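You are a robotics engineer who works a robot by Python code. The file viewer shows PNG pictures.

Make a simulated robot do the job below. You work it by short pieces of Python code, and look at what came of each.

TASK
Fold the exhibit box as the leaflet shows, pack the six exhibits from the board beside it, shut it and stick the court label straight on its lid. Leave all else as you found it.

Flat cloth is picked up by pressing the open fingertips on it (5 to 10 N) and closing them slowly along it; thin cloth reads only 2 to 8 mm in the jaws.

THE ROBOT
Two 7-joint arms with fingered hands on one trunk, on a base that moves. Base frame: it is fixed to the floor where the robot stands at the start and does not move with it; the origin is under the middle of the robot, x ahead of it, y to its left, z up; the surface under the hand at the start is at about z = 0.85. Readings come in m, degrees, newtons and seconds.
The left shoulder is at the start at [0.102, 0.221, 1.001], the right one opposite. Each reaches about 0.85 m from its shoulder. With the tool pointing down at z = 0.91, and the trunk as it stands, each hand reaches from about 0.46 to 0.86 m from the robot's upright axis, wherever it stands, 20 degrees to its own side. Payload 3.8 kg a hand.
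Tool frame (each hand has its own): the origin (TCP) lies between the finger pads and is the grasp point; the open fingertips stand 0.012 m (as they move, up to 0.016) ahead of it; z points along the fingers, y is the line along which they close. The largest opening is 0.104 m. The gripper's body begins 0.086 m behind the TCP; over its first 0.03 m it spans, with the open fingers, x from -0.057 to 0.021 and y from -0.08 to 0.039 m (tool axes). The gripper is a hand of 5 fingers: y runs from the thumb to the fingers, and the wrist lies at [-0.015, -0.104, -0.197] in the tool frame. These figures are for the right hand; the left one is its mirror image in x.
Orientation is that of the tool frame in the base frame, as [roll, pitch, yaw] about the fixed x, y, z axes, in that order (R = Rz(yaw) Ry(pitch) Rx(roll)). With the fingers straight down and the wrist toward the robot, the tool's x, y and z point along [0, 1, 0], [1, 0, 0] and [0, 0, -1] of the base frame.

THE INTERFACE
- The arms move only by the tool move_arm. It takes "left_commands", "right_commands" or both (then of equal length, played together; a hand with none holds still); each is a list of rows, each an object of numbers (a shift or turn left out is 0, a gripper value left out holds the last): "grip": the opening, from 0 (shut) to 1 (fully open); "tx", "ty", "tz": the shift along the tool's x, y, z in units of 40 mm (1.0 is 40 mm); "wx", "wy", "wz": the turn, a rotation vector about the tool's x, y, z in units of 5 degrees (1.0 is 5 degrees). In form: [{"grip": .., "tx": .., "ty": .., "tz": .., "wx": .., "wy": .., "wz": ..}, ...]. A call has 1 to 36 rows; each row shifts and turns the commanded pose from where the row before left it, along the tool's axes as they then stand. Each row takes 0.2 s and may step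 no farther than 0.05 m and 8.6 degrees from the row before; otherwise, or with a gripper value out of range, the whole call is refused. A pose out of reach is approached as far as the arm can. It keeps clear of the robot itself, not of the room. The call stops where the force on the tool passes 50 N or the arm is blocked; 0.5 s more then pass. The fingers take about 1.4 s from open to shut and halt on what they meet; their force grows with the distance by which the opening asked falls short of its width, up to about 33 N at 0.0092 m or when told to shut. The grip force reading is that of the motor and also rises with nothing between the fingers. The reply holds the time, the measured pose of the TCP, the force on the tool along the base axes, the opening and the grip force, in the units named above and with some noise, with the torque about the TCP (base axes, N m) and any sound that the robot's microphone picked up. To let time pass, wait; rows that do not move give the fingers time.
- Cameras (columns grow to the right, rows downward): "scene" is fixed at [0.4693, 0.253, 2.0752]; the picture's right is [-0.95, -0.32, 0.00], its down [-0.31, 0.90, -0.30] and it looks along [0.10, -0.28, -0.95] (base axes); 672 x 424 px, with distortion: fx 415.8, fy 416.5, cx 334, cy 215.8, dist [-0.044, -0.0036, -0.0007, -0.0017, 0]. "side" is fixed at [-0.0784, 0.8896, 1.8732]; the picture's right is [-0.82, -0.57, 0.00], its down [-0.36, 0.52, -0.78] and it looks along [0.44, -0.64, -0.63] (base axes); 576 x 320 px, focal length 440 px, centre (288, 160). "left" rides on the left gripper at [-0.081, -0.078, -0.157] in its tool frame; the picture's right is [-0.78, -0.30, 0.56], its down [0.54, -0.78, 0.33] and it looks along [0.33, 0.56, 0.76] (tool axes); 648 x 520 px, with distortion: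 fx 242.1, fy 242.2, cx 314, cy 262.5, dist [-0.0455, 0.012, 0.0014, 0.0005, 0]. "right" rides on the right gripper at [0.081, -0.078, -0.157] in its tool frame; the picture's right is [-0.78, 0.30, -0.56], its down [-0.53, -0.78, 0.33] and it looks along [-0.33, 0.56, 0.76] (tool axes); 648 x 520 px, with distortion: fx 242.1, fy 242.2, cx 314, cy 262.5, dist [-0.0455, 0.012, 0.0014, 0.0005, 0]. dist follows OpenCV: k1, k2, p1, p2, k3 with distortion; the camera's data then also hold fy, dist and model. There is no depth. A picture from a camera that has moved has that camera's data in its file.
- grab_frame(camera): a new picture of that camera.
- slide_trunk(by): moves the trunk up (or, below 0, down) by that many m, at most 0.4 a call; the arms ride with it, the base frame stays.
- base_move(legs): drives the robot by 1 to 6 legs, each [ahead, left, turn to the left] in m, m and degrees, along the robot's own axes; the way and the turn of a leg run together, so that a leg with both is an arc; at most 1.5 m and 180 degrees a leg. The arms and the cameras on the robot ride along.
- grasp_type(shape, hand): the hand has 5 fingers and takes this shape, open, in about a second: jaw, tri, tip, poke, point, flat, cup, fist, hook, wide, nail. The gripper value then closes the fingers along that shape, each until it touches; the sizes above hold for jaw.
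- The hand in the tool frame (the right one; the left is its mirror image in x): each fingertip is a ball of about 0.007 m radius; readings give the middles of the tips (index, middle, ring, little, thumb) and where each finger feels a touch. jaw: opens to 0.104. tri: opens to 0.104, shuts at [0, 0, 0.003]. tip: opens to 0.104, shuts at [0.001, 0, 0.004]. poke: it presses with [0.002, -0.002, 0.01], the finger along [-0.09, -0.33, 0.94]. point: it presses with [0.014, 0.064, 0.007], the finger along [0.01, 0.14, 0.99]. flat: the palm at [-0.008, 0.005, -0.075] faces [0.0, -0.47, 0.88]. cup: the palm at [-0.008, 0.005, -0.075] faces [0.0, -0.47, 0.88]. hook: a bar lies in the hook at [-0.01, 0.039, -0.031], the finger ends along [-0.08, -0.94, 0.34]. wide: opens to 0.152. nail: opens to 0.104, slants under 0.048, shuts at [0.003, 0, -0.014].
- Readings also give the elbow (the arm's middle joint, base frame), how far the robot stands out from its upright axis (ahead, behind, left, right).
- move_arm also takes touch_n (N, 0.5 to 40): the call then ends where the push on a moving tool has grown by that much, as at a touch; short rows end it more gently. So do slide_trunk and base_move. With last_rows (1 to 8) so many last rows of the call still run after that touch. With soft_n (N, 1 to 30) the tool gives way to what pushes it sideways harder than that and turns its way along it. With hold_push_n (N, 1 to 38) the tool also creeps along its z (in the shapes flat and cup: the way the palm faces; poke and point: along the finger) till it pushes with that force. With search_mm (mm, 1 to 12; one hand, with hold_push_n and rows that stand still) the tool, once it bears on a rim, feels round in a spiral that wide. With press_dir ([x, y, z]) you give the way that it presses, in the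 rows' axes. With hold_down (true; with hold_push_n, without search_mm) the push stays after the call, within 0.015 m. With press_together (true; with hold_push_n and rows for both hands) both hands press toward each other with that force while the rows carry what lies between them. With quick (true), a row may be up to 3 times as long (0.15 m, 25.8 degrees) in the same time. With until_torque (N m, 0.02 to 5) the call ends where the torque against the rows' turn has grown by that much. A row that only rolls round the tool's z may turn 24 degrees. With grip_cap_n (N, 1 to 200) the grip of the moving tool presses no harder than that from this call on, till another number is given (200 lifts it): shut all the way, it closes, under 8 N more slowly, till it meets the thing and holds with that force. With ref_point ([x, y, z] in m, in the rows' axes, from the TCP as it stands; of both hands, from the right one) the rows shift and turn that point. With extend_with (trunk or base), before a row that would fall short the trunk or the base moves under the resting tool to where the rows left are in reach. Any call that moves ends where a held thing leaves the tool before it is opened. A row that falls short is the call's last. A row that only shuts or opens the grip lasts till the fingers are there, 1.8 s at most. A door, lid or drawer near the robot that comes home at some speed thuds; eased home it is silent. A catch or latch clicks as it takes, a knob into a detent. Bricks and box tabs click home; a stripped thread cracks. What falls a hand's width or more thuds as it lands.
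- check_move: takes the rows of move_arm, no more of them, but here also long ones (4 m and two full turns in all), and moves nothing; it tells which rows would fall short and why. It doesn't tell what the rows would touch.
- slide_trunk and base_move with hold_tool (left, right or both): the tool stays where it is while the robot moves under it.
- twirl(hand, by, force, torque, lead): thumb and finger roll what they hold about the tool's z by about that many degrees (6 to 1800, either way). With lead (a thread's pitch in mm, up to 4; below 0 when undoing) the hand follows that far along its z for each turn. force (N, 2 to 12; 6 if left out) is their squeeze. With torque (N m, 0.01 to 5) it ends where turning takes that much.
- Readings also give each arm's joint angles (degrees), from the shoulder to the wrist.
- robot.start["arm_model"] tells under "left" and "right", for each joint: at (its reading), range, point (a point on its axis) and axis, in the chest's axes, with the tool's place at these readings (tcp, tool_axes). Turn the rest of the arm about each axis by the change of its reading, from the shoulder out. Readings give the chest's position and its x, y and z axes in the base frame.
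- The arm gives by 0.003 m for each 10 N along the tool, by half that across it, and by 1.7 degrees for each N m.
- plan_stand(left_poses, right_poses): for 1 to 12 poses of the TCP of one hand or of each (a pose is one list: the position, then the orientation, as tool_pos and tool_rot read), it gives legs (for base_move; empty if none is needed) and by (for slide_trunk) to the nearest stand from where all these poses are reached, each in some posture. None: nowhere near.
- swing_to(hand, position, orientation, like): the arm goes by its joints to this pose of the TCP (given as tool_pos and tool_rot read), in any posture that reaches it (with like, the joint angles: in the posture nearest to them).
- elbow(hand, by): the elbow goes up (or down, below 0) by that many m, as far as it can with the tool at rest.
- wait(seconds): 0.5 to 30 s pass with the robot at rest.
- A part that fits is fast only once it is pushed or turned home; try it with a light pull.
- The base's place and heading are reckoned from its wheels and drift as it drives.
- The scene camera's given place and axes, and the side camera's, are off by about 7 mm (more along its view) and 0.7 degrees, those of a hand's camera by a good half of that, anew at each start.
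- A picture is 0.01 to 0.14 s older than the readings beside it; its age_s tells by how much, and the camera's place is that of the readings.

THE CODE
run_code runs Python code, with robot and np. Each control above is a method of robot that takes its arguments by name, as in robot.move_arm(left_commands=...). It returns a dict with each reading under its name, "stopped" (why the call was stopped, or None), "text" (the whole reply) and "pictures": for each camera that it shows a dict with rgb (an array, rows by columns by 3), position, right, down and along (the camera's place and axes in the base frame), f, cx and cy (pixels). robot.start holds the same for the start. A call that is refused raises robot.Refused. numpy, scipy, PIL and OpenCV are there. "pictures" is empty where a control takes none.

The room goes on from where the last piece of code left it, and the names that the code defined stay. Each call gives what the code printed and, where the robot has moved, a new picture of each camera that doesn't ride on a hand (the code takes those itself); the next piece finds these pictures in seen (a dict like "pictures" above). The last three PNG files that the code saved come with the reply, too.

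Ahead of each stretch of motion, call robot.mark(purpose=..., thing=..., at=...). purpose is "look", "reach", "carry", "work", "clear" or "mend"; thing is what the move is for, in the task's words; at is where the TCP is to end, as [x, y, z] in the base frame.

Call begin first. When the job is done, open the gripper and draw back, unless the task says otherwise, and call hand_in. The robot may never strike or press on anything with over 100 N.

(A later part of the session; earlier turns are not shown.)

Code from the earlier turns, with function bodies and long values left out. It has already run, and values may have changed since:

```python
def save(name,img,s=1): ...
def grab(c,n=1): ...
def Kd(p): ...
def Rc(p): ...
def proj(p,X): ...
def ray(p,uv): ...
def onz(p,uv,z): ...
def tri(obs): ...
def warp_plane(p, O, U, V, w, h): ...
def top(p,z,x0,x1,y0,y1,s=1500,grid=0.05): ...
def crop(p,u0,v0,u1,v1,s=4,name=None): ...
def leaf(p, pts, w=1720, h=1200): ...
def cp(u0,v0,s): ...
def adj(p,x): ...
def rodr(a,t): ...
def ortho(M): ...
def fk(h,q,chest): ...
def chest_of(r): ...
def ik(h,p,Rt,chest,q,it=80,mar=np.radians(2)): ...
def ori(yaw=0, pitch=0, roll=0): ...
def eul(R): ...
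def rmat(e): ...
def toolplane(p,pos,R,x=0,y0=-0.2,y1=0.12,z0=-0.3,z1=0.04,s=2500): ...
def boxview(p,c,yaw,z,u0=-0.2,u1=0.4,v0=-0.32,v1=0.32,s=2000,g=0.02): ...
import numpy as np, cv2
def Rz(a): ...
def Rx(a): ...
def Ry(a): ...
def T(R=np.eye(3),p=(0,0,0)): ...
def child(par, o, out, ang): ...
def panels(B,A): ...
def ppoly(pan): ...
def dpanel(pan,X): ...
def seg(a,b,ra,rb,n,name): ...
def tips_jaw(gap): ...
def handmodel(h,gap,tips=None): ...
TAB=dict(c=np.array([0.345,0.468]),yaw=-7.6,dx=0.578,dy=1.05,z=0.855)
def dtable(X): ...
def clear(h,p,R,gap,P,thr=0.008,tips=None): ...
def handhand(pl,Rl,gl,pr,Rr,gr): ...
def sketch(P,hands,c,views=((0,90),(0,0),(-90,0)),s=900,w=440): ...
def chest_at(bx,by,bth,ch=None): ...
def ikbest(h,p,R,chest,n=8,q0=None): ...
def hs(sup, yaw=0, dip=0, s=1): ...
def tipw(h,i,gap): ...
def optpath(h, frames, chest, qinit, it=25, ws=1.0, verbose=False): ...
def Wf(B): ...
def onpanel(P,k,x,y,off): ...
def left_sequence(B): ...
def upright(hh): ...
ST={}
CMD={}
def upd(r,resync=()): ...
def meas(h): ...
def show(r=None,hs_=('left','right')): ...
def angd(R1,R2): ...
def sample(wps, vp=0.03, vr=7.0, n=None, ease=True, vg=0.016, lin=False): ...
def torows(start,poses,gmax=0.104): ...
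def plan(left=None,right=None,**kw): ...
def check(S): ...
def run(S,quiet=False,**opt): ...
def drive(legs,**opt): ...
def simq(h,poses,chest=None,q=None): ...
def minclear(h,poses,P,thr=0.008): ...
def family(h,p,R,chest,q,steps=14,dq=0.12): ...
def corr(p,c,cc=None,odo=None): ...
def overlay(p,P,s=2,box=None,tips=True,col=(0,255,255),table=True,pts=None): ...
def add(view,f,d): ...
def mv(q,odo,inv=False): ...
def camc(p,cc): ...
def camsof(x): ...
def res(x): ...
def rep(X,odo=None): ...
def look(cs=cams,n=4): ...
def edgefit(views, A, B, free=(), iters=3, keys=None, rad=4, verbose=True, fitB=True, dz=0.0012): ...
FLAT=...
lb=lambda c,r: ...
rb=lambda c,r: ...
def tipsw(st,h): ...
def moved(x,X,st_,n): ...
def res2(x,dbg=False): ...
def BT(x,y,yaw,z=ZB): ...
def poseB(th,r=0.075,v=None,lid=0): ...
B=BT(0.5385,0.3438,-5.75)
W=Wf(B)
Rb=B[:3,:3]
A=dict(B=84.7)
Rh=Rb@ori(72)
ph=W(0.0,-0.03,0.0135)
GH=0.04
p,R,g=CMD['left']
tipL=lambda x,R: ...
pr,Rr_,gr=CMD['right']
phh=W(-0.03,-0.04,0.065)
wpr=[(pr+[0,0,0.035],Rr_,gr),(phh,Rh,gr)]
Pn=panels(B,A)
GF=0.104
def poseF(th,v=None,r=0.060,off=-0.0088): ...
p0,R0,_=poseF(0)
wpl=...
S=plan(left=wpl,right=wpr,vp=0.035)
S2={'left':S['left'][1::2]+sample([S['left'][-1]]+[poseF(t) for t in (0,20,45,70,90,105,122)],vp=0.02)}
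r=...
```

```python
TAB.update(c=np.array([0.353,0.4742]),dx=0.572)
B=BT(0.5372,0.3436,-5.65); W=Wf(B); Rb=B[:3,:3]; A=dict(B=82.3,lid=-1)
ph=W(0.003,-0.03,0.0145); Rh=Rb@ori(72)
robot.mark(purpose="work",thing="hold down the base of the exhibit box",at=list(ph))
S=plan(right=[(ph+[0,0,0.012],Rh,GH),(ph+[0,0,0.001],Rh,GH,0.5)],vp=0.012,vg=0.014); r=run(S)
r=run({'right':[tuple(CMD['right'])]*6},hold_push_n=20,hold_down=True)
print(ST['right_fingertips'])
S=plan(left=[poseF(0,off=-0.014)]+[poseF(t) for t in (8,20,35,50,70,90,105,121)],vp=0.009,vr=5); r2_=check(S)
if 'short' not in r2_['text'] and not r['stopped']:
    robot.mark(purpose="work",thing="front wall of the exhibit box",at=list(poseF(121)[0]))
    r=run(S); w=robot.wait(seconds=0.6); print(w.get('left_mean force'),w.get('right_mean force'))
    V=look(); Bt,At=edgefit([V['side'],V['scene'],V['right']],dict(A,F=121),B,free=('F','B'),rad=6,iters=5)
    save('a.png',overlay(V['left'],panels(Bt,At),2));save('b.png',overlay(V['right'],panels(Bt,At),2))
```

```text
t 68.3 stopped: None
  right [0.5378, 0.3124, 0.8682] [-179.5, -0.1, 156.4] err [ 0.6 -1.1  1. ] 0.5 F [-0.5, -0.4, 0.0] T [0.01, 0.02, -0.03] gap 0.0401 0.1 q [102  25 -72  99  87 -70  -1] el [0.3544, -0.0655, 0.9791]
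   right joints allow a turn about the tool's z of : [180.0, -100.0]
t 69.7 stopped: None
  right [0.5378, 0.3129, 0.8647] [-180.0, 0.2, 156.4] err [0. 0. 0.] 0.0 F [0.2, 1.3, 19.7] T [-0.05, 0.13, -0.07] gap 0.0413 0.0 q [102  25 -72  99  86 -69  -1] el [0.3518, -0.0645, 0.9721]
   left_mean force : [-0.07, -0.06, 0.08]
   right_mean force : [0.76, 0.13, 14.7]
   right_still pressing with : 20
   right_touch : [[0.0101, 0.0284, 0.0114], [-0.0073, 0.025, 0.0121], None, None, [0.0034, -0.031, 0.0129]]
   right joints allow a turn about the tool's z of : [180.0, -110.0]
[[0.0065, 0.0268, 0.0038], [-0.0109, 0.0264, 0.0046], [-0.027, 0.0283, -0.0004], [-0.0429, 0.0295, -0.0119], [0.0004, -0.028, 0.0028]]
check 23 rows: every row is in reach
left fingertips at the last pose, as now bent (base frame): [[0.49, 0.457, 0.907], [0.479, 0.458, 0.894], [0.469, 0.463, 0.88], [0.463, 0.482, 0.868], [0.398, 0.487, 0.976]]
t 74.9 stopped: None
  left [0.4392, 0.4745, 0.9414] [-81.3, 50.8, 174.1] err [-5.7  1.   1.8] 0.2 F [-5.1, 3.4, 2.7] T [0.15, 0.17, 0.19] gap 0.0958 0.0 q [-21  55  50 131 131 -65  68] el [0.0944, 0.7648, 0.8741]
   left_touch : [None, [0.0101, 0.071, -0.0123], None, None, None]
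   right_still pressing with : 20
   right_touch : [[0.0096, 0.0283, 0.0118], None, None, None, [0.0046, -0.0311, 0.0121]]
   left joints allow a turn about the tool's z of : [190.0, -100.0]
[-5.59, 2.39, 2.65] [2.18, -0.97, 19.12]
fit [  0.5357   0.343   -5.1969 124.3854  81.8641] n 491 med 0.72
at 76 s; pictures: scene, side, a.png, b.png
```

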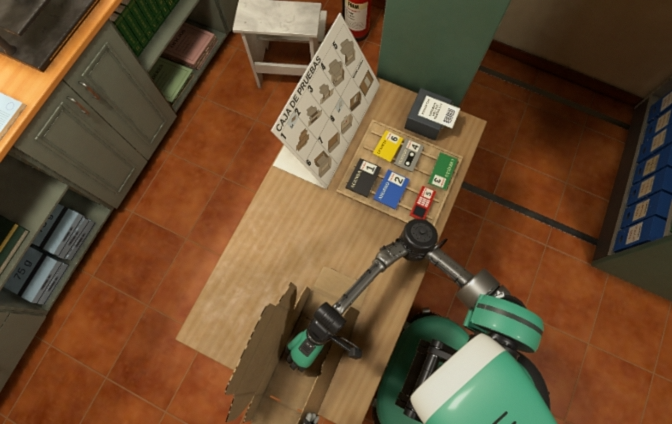

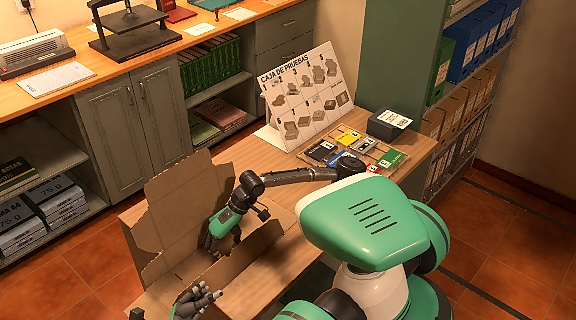

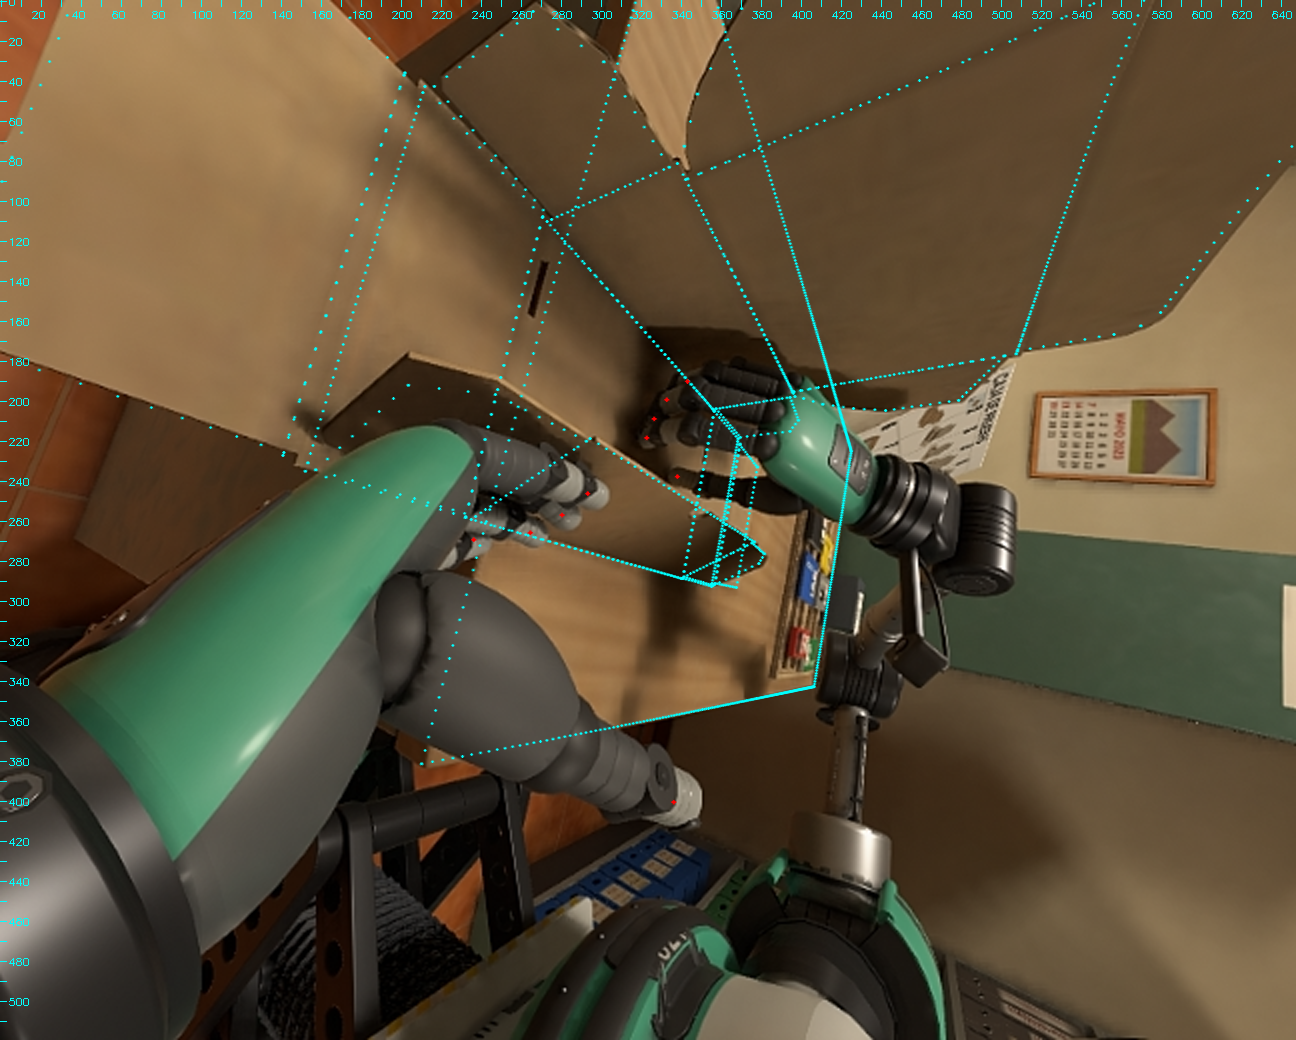

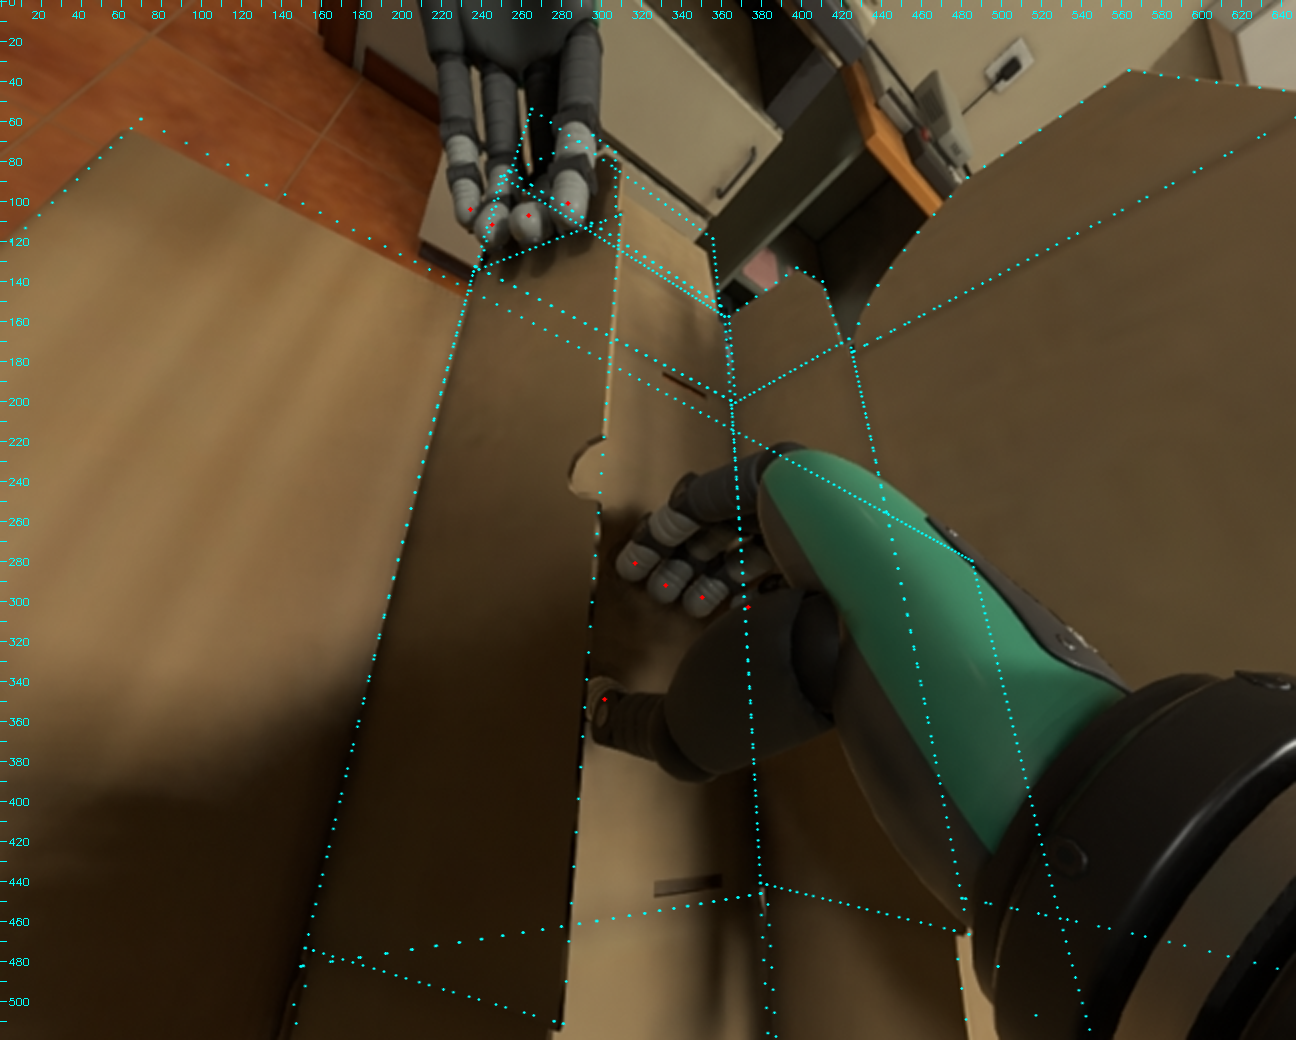

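```python
B=BT(0.5362,0.3432,-5.35); W=Wf(B); Rb=B[:3,:3]; A=dict(B=82,lid=-1,F=90); chest=chest_of(ST)
def other(h):
    p,R=meas(h); X,r,n=handmodel(h,CMD[h][2]); return (X@R.T+p,r)
def earframesL(A):
    f1=[];f2=[]
    for a in (0,30,60,90,122):
        P=panels(B,dict(A,eFL=a)); f1.append(dict(n='eF%d'%a,x=onpanel(P,'eFL',0.054,0.045,-0.009),i=0,gap=0.08,Rn=Rb@Rz(-0.35*a)@hs(0,0,50),P=P,touch=('eFL',),cl=0.008,other=other('right')))
    for a in (0,30,60,90,122):
        P=panels(B,dict(A,eFL=90,eBL=a)); f2.append(dict(n='eB%d'%a,x=onpanel(P,'eBL',np.interp(a,[0,40],[0.058,0.054]),-0.038,-0.009),i=0,gap=0.06,Rn=Rb@Rz(-0.25*a)@Ry(10)@hs(0,0,42)@Rx(8),P=P,touch=('eBL',),cl=0.008,other=other('right')))
    return f1,f2
f1,f2=earframesL(A); qn=np.radians(ST['left_joint angles'])
c,Q1,o1=optpath('left',f1,chest,qn,verbose=True,ws=0.5)
c,Q2,o2=optpath('left',f2,chest,Q1[-1],verbose=True,ws=0.5)
for f,o in list(zip(f1,o1))+list(zip(f2,o2)): print(f['n'],clear('left',*o,f['P'],0.008))
hr=('right',)+meas('right')+(0.04,)
save('a.png',np.vstack([sketch(f['P'],[('left',)+o,hr],W(0.0,0.13,0.08),s=900,w=400) for f,o in [(f1[0],o1[0]),(f1[-1],o1[-1]),(f2[0],o2[0]),(f2[-1],o2[-1])]]))
```

```text
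eF0 [-44  74  75 116 134 -79 -14] dR [  3  -4 -38] el [0.13 0.8  0.97] [(-7.5, 'eFL', 'middle_tip'), (-6.1, 'eFL', 'middle'), (-3.4, 'eFL', 'index'), (1.0, 'eFL', 'index_tip')]
eF30 [-46  68  76 123 129 -66   4] dR [-3  1 -9] el [0.1  0.79 0.96] [(1.0, 'eFL', 'index_tip'), (2.4, 'eFL', 'index')]
eF60 [-46  76  75 119 129 -65   3] dR [-1  0 -2] el [0.14 0.8  0.97] [(1.0, 'eFL', 'index_tip')]
eF90 [-46  85  73 114 133 -66  -3] dR [0 0 1] el [0.18 0.8  0.99] [(1.0, 'eFL', 'index_tip')]
eF122 [-46  92  72 111 137 -67  -8] dR [ 1 -1  3] el [0.21 0.79 1.01] [(1.0, 'eFL', 'index_tip')]
eB0 [-46 102  67  90 136 -61  18] dR [ 0  0 -1] el [0.26 0.77 1.03] [(0.8, 'eBL', 'middle_tip'), (1.0, 'eBL', 'index_tip'), (2.5, 'eBL', 'index'), (3.0, 'eBL', 'middle')]
eB30 [-46 101  68  91 137 -66  14] dR [0 0 0] el [0.25 0.78 1.02] [(1.0, 'eBL', 'index_tip')]
eB60 [-46 102  68  92 139 -70  10] dR [0 0 0] el [0.26 0.77 1.03] [(1.0, 'eBL', 'index_tip')]
eB90 [-46 105  68  92 142 -72   6] dR [0 0 0] el [0.27 0.77 1.03] [(1.0, 'eBL', 'index_tip')]
eB122 [-46 110  67  91 144 -71   3] dR [ 0 -1  4] el [0.29 0.76 1.04] [(1.0, 'eBL', 'index_tip'), (1.9, 'eBL', 'index')]
eF0 [(-7.5, 'eFL', 'middle_tip'), (-6.1, 'eFL', 'middle'), (-3.4, 'eFL', 'index'), (1.0, 'eFL', 'index_tip'), (2.8, 'eFL', 'ring_tip'), (6.2, 'eFL', 'ring')]
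eF30 [(1.0, 'eFL', 'index_tip'), (2.4, 'eFL', 'index'), (3.2, 'eFL', 'middle_tip'), (3.8, 'eFL', 'middle'), (7.1, 'eFL', 'ring_tip')]
eF60 [(1.0, 'eFL', 'index_tip'), (4.2, 'eFL', 'index')]
eF90 [(1.0, 'eFL', 'index_tip'), (5.0, 'eFL', 'index')]
eF122 [(1.0, 'eFL', 'index_tip'), (5.2, 'eFL', 'index')]
eB0 [(0.8, 'eBL', 'middle_tip'), (1.0, 'eBL', 'index_tip'), (2.5, 'eBL', 'index'), (3.0, 'eBL', 'middle'), (6.2, 'eBL', 'ring_tip')]
eB30 [(1.0, 'eBL', 'index_tip'), (5.2, 'eBL', 'index'), (7.4, 'eBL', 'middle_tip')]
eB60 [(1.0, 'eBL', 'index_tip'), (6.1, 'eBL', 'index')]
eB90 [(1.0, 'eBL', 'index_tip'), (4.7, 'eBL', 'index')]
eB122 [(1.0, 'eBL', 'index_tip'), (1.9, 'eBL', 'index'), (7.6, 'eBL', 'middle_tip')]
at 76 s; pictures: a.png
```

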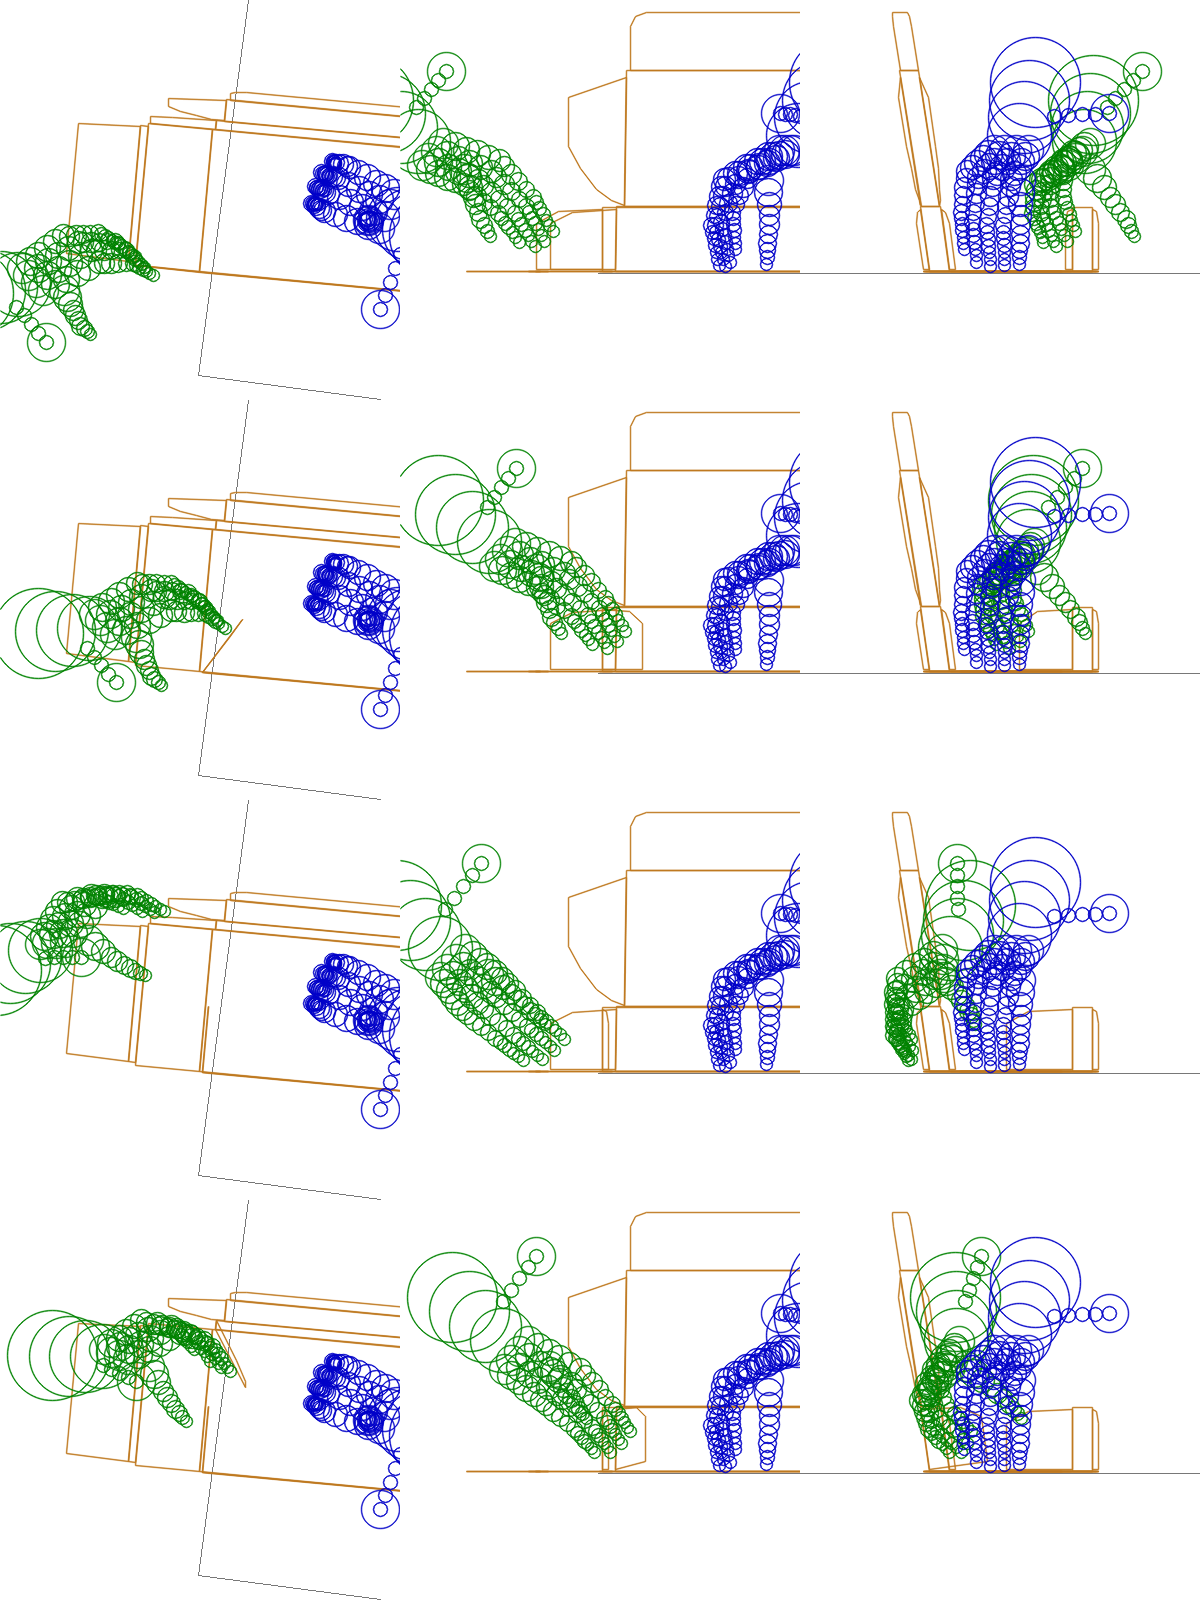

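```python
def tp(h,x,R,gap,i=0): return (x-R@tipw(h,i,gap),R,gap)
def poseEF(a,off=-0.009,A_=None):
    P=panels(B,dict(A_ or A,eFL=a)); return tp('left',onpanel(P,'eFL',0.054,0.046,off),Rb@Rz(6-0.38*a)@hs(0,0,48),0.08)
wp=[poseF(108,off=-0.012),poseF(92,v=0.125,off=-0.018),poseEF(0,-0.030)]
S=plan(left=wp,vp=0.014); r2_=check(S)
print(minclear('left',S['left'][4:],panels(B,dict(A,F=88)),0.008))
if 'short' not in r2_['text']:
    robot.mark(purpose="reach",thing="front left ear of the exhibit box",at=list(wp[-1][0]))
    r=run(S)
    V=look(); Bt,At=edgefit([V['side'],V['scene'],V['right']],dict(A,F=90),B,free=('F','B','eFL'),rad=7,iters=5)
    save('a.png',overlay(V['left'],panels(Bt,At),2));save('b.png',overlay(V['right'],panels(Bt,At),2))
```

```text
check 14 rows: left hand would fall short: row 12, 13 (row 12: joint 4 at its end (1 is at the shoulder); short by 0.002 m and 3.0 degrees; the last pose is in reach with the trunk moved by 0.1 m; with extend_with the robot looks for a place from which the rows are in reach)
left fingertips at the last pose, as now bent (base frame): [[0.453, 0.53, 0.899], [0.453, 0.541, 0.886], [0.453, 0.557, 0.878], [0.451, 0.58, 0.882], [0.334, 0.534, 0.896]]
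[(5.8, 0, 'eFL', 'index_tip'), (6.3, 0, 'eFL', 'index'), (6.5, 0, 'F', 'index_tip')]
at 78 s; pictures: scene, side
```

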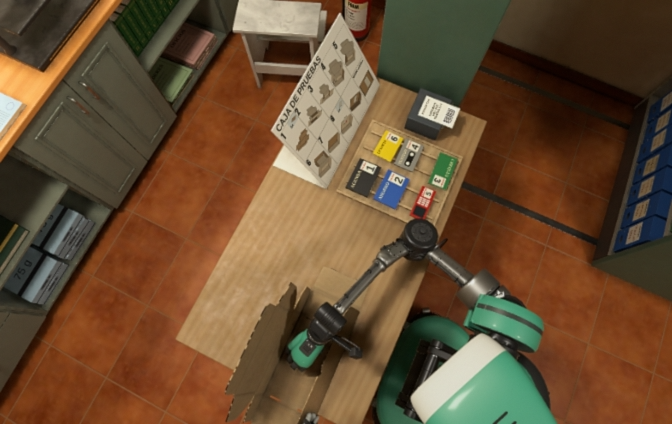

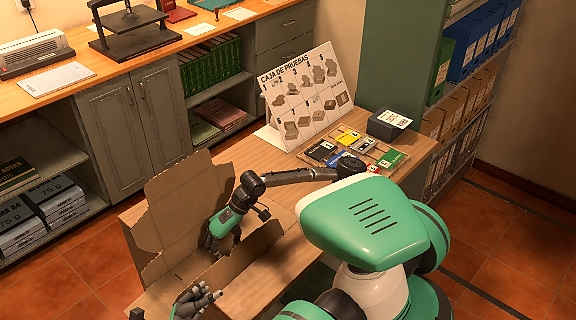

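```python
def poseEF(a,off=-0.009,A_=None):
    P=panels(B,dict(A_ or A,eFL=a)); return tp('left',onpanel(P,'eFL',0.054,0.047,off),Rb@Rz(-10-0.25*a)@hs(0,0,np.interp(a,[0,60],[36,46])),0.104 if a<10 else 0.09)
wp=[poseF(108,off=-0.012),poseF(92,v=0.125,off=-0.018),poseEF(0,-0.032)]
S=plan(left=wp,vp=0.014); r2_=check(S)
print(minclear('left',S['left'][4:],panels(B,dict(A,F=88)),0.008))
for a in (0,15,30,60,90,122): print(a,clear('left',*poseEF(a),panels(B,dict(A,eFL=a)),0.008))
if 'short' not in r2_['text']:
    robot.mark(purpose="reach",thing="front left ear of the exhibit box",at=list(wp[-1][0]))
    r=run(S)
    V=look(); Bt,At=edgefit([V['side'],V['scene'],V['right']],dict(A,F=90),B,free=('F','B','eFL'),rad=7,iters=5)
    save('a.png',overlay(V['left'],panels(Bt,At),2));save('b.png',overlay(V['right'],panels(Bt,At),2))
```

```text
check 12 rows: every row is in reach
left fingertips at the last pose, as now bent (base frame): [[0.44, 0.529, 0.898], [0.442, 0.537, 0.883], [0.446, 0.55, 0.872], [0.45, 0.573, 0.871], [0.326, 0.565, 0.894]]
[(6.1, 0, 'eFL', 'index_tip'), (6.6, 0, 'eFL', 'index'), (7.1, 0, 'F', 'index_tip')]
0 [(-3.0, 'eFL', 'ring_tip'), (-0.7, 'eFL', 'middle'), (-0.6, 'eFL', 'middle_tip'), (1.0, 'eFL', 'index_tip'), (1.9, 'eFL', 'index'), (2.1, 'eFL', 'ring')]
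15 [(1.2, 'eFL', 'index_tip'), (1.5, 'eFL', 'middle_tip'), (1.7, 'eFL', 'middle'), (1.8, 'eFL', 'ring_tip'), (2.3, 'eFL', 'index'), (6.0, 'eFL', 'ring')]
30 [(1.2, 'eFL', 'index_tip'), (3.3, 'eFL', 'index'), (3.5, 'eFL', 'middle_tip'), (4.8, 'eFL', 'middle'), (6.5, 'eFL', 'ring_tip')]
60 [(1.2, 'eFL', 'index_tip'), (4.8, 'eFL', 'index'), (7.8, 'eFL', 'middle_tip')]
90 [(1.1, 'eFL', 'index_tip'), (5.7, 'eFL', 'index')]
122 [(1.0, 'eFL', 'index_tip'), (5.9, 'eFL', 'index')]
t 83.8 stopped: None
  left [0.3845, 0.5486, 0.8935] [179.8, 54.1, 74.5] err [-1.6  0.4 -2.1] 0.2 F [0.1, 0.2, 0.0] T [-0.01, -0.01, -0.06] gap 0.0958 0.0 q [-20  39  65 134 118 -83  19] el [0.0451, 0.7235, 0.8288]
   right_still pressing with : 20
   right_touch : [[0.0096, 0.0284, 0.0117], [-0.0068, 0.0253, 0.012], None, None, [0.0036, -0.0303, 0.0109]]
   left joints allow a turn about the tool's z of : [140.0, -130.0]
fit [ 0.5353  0.3436 -5.3154 93.1249 81.6976  1.8282] n 476 med 0.6
at 84 s; pictures: scene, side, a.png, b.png
```

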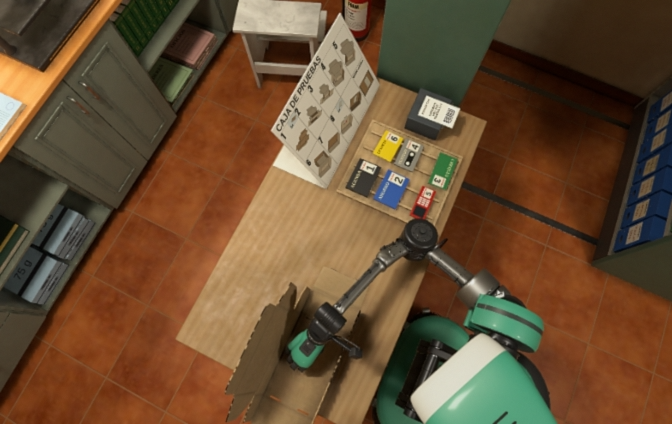

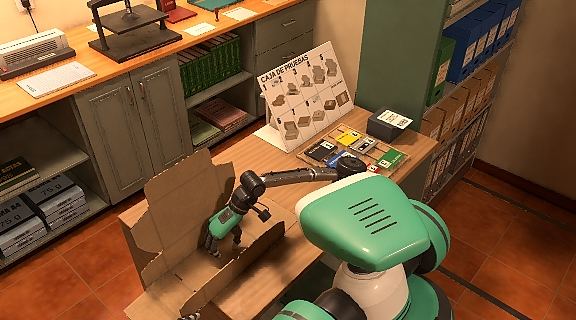

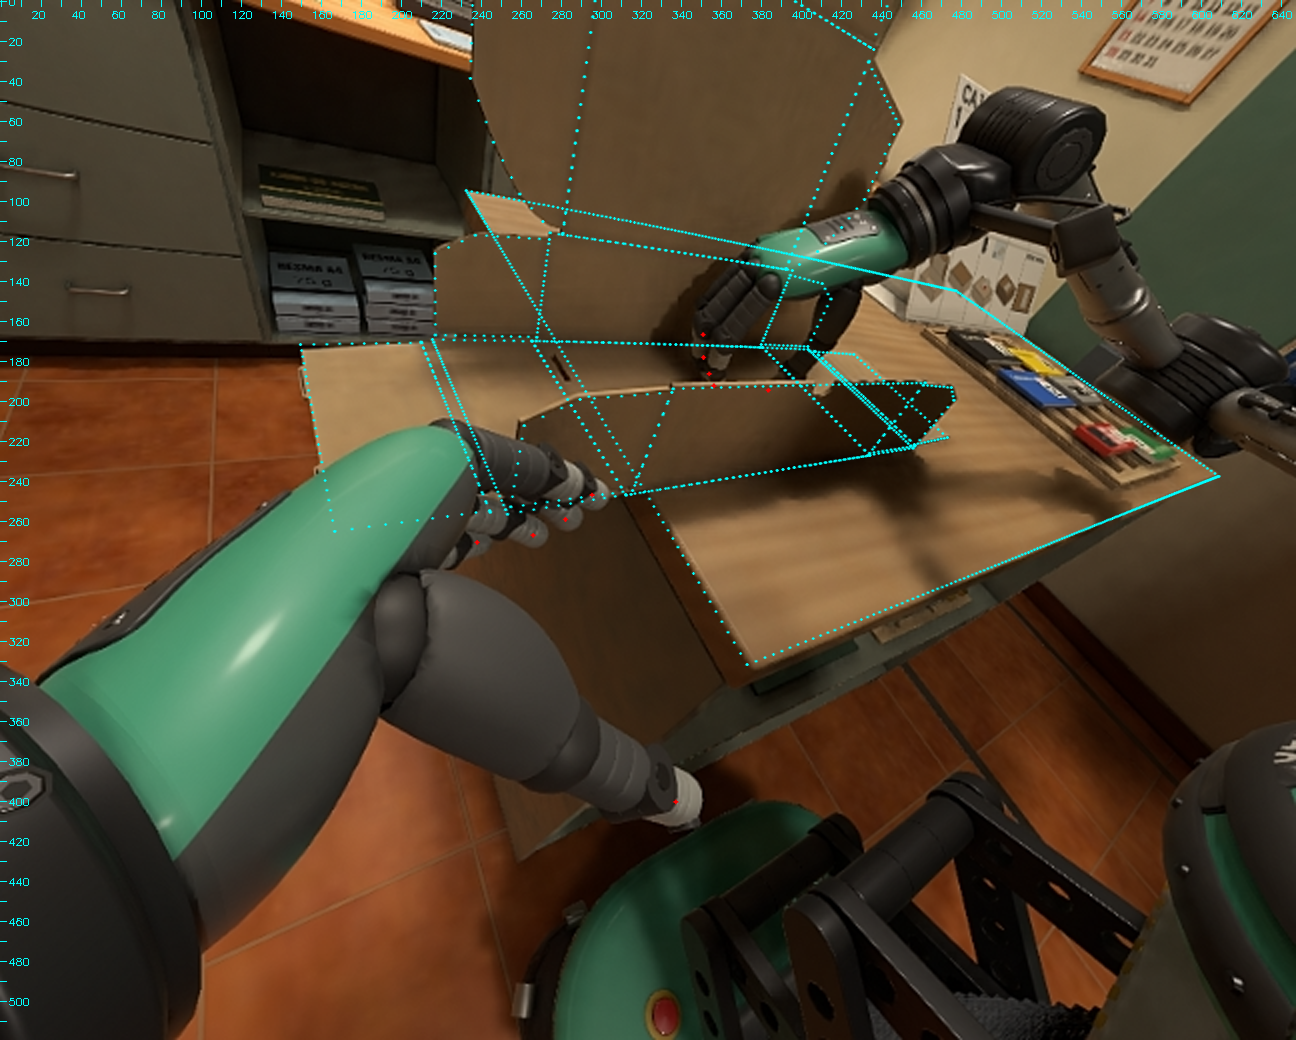

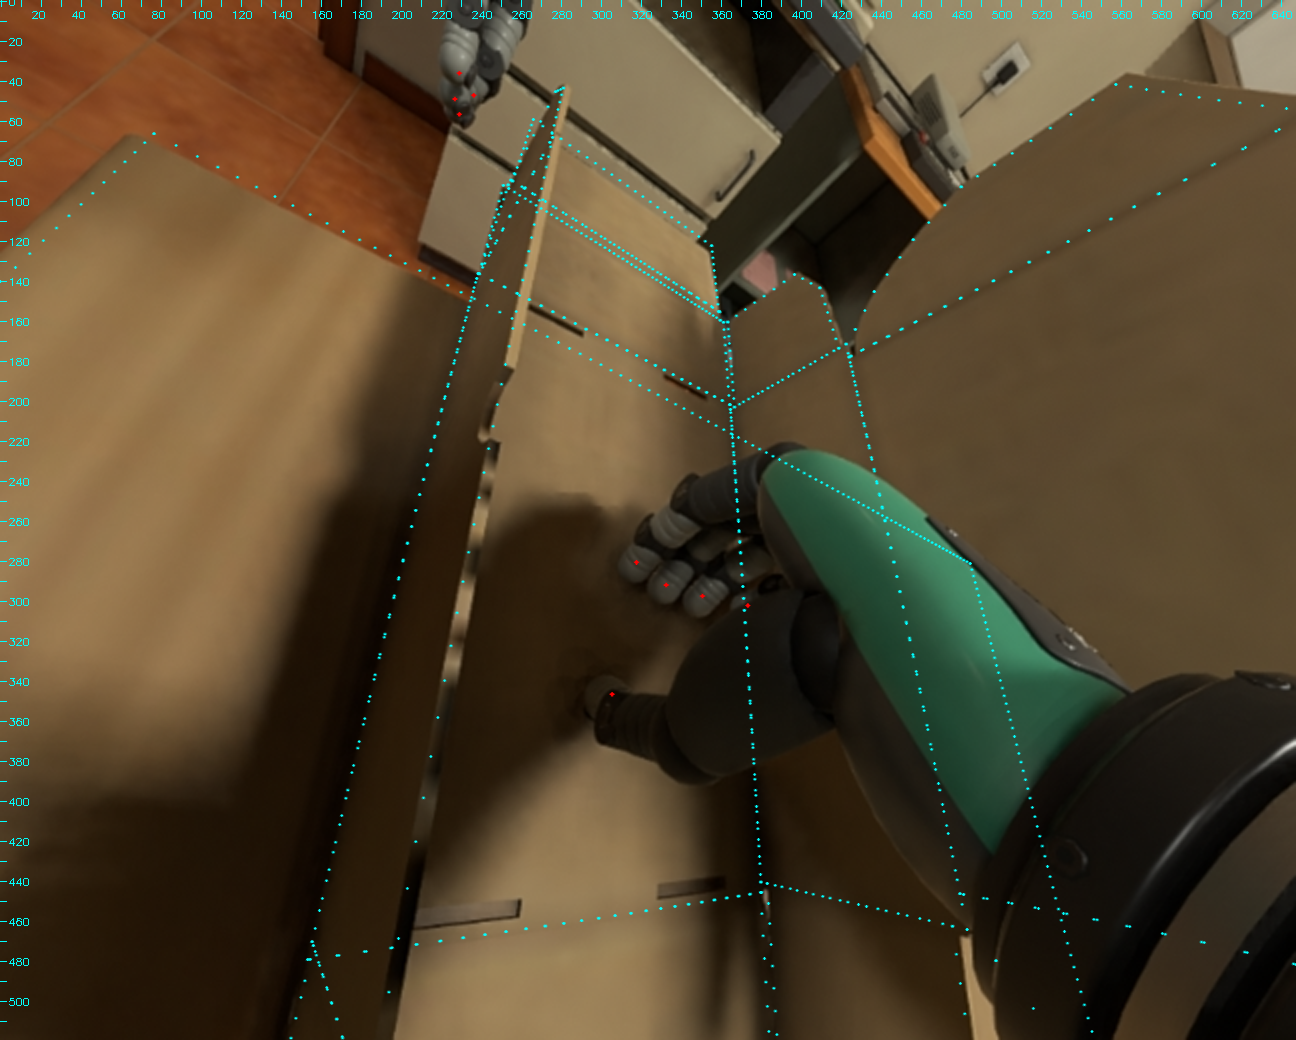

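```python
B=BT(0.5358,0.3435,-5.33); W=Wf(B); Rb=B[:3,:3]; A=dict(B=81.8,lid=-1,F=92)
def poseEF(a,off=-0.009,A_=None):
    P=panels(B,dict(A_ or A,eFL=a)); return tp('left',onpanel(P,'eFL',0.054,0.046,off),Rb@Rz(-10-0.25*a)@hs(0,0,np.interp(a,[0,40],[36,48])),0.104 if a<10 else 0.09)
def poseEB(a,off=-0.009,x=None):
    P=panels(B,dict(A,eBL=a)); return tp('left',onpanel(P,'eBL',x or np.interp(a,[0,40],[0.058,0.054]),-0.040,off),Rb@Rz(-0.22*a)@Ry(10)@hs(0,0,44)@Rx(8),0.06)
S=plan(left=[poseEF(a) for a in (0,15,30,45,60,75,90,105,120)],vp=0.010,vr=5); r2_=check(S)
R0=poseEB(0)[1]
wp=[poseEF(105,-0.012),poseEF(85,-0.02),tp('left',W(0.03,0.20,0.05),R0,0.06),poseEB(0,-0.004,0.098),poseEB(0,-0.022,0.085),poseEB(0,-0.018)]
if 'short' not in r2_['text']:
    robot.mark(purpose="work",thing="front left ear of the exhibit box",at=list(poseEF(120)[0]))
    r=run(S)
    V=look(['left','right']); Bt,At=edgefit([V['left'],V['right']],dict(A,eFL=120),B,free=('F','eFL'),rad=7,iters=5,fitB=False)
    save('b.png',overlay(V['right'],panels(Bt,At),2))
    S=plan(left=wp,vp=0.02); r2_=check(S); print(minclear('left',S['left'][3:],panels(B,dict(A,eFL=88)),0.008))
```

```text
check 16 rows: every row is in reach
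left fingertips at the last pose, as now bent (base frame): [[0.523, 0.443, 0.897], [0.531, 0.451, 0.884], [0.542, 0.462, 0.875], [0.557, 0.48, 0.88], [0.443, 0.532, 0.894]]
t 89.9 stopped: None
  left [0.4861, 0.4908, 0.8936] [-179.8, 41.6, 44.7] err [-1.2  2.3 -1.5] 0.4 F [0.6, 1.0, 0.2] T [0.02, -0.03, 0.04] gap 0.0896 0.0 q [ -5  92  28 110 141 -68 -12] el [0.2088, 0.7916, 1.0132]
   left_touch : [[-0.0097, 0.0593, 0.0101], None, None, None, None]
   right_still pressing with : 20
   right_touch : [[0.0083, 0.0284, 0.0126], [-0.0068, 0.025, 0.012], None, None, [0.0031, -0.0304, 0.0106]]
   left joints allow a turn about the tool's z of : [30.0, -170.0]
fit [  0.5358   0.3435  -5.3301  90.9119 119.8645] n 228 med 0.84
check 14 rows: every row is in reach
left fingertips at the last pose, as now bent (base frame): [[0.669, 0.51, 0.885], [0.667, 0.523, 0.873], [0.667, 0.537, 0.864], [0.673, 0.559, 0.864], [0.569, 0.536, 0.91]]
[]
at 90 s; pictures: scene, side, b.png
```

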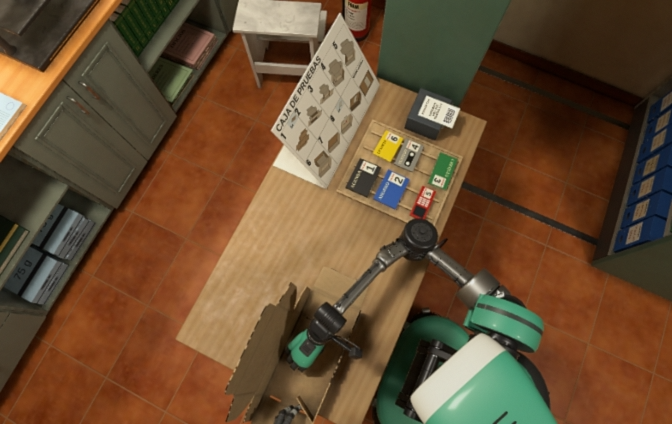

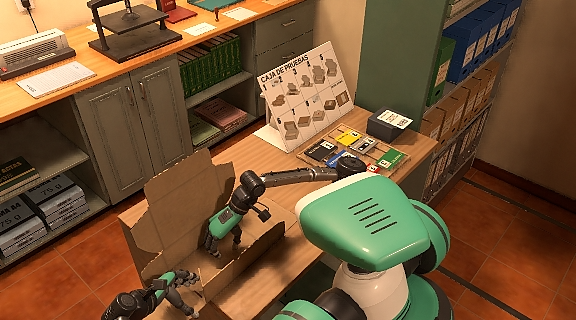

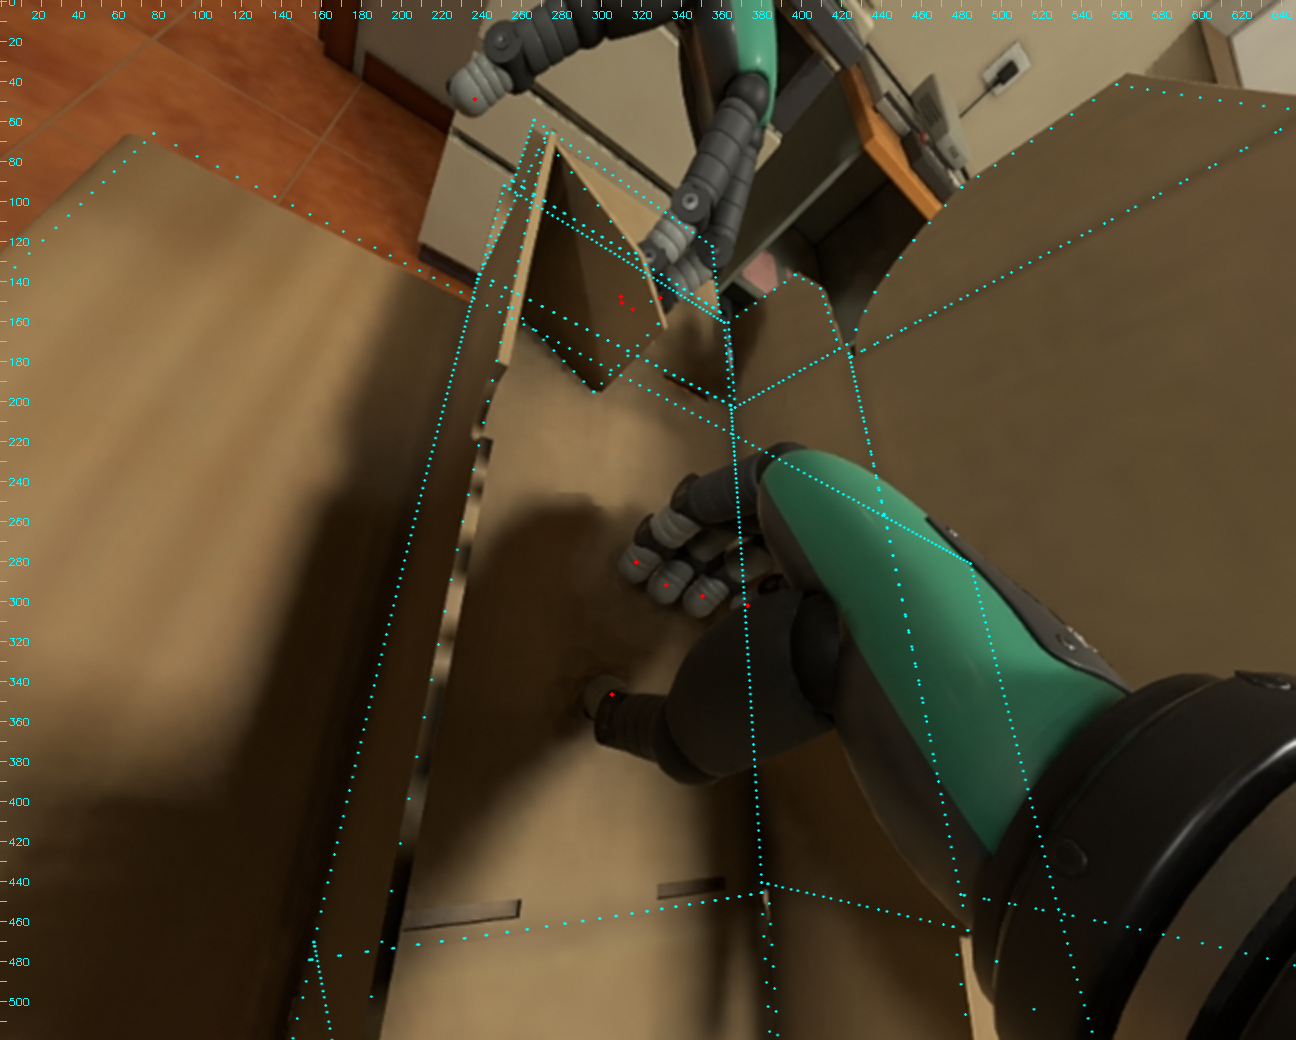

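```python
robot.mark(purpose="reach",thing="back left ear of the exhibit box",at=list(wp[-1][0]))
r=run(S)
V=look(['left','right','side']); Bt,At=edgefit([V['left'],V['right']],dict(A,eFL=88),B,free=('F','eFL','eBL','B'),rad=7,iters=5,fitB=False)
S=plan(left=[poseEB(a) for a in (0,15,30,45,60,75,90,105,120)],vp=0.010,vr=5); r2_=check(S)
for a in (0,15,30,60,90,120): print(a,clear('left',*poseEB(a),panels(B,dict(A,eFL=At['eFL'],eBL=a)),0.008))
if 'short' not in r2_['text'] and not r['stopped']:
    robot.mark(purpose="work",thing="back left ear of the exhibit box",at=list(poseEB(120)[0]))
    r=run(S)
    V=look(['left','right']); Bt,At=edgefit([V['left'],V['right']],dict(At,eBL=120),B,free=('F','eFL','eBL','B'),rad=7,iters=5,fitB=False)
    save('b.png',overlay(V['right'],panels(Bt,At),3,(180,20,500,300)))
```

```text
t 93.1 stopped: None
  left [0.6193, 0.5278, 0.8975] [-158.1, 45.0, 94.3] err [-2.3  1.1 -1. ] 0.4 F [-0.2, 0.1, 0.2] T [0.01, -0.01, -0.03] gap 0.0594 0.0 q [-21 109  36  90 145 -56  14] el [0.2635, 0.7668, 1.0687]
   right_still pressing with : 20
   right_touch : [[0.0093, 0.0275, 0.0123], [-0.0068, 0.0247, 0.0127], None, None, [0.0022, -0.03, 0.0115]]
   left joints allow a turn about the tool's z of : [40.0, -110.0]
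fit [ 0.5358  0.3435 -5.33   91.7204 80.9583  0.2688 82.4466] n 250 med 1.23
check 13 rows: every row is in reach
left fingertips at the last pose, as now bent (base frame): [[0.579, 0.443, 0.899], [0.583, 0.454, 0.887], [0.591, 0.466, 0.877], [0.603, 0.481, 0.874], [0.524, 0.491, 0.916]]
0 [(0.6, 'eBL', 'middle_tip'), (1.0, 'eBL', 'index_tip'), (2.3, 'eBL', 'index'), (2.7, 'eBL', 'middle'), (6.5, 'eBL', 'ring_tip')]
15 [(1.0, 'eBL', 'index_tip'), (3.8, 'eBL', 'index'), (4.2, 'eBL', 'middle_tip'), (7.7, 'eBL', 'middle')]
30 [(1.0, 'eBL', 'index_tip'), (5.0, 'eBL', 'index'), (7.5, 'eBL', 'middle_tip')]
60 [(1.0, 'eBL', 'index_tip'), (5.9, 'eBL', 'index')]
90 [(1.0, 'eBL', 'index_tip'), (4.7, 'eBL', 'index')]
120 [(1.0, 'eBL', 'index_tip'), (1.9, 'eBL', 'index'), (7.1, 'eFL', 'thumb_tip')]
t 96.1 stopped: None
  left [0.5544, 0.4699, 0.9058] [-158.1, 45.1, 68.2] err [-2.2  0.5 -2.6] 0.2 F [0.0, 1.7, 0.3] T [-0.02, -0.03, 0.04] gap 0.0599 0.0 q [-26 115  40  92 154 -68  -3] el [0.2886, 0.7444, 1.0865]
   left_touch : [[-0.0103, 0.0504, -0.0085], None, None, None, None]
   right_still pressing with : 20
   right_touch : [[0.0095, 0.0283, 0.0129], [-0.0072, 0.0258, 0.0126], None, None, [0.0036, -0.0294, 0.0116]]
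   left joints allow a turn about the tool's z of : [40.0, -120.0]
fit [  0.5358   0.3435  -5.3301  91.8548  76.9278 119.5616  83.7457] n 244 med 0.81
at 96 s; pictures: scene, side, b.png
```

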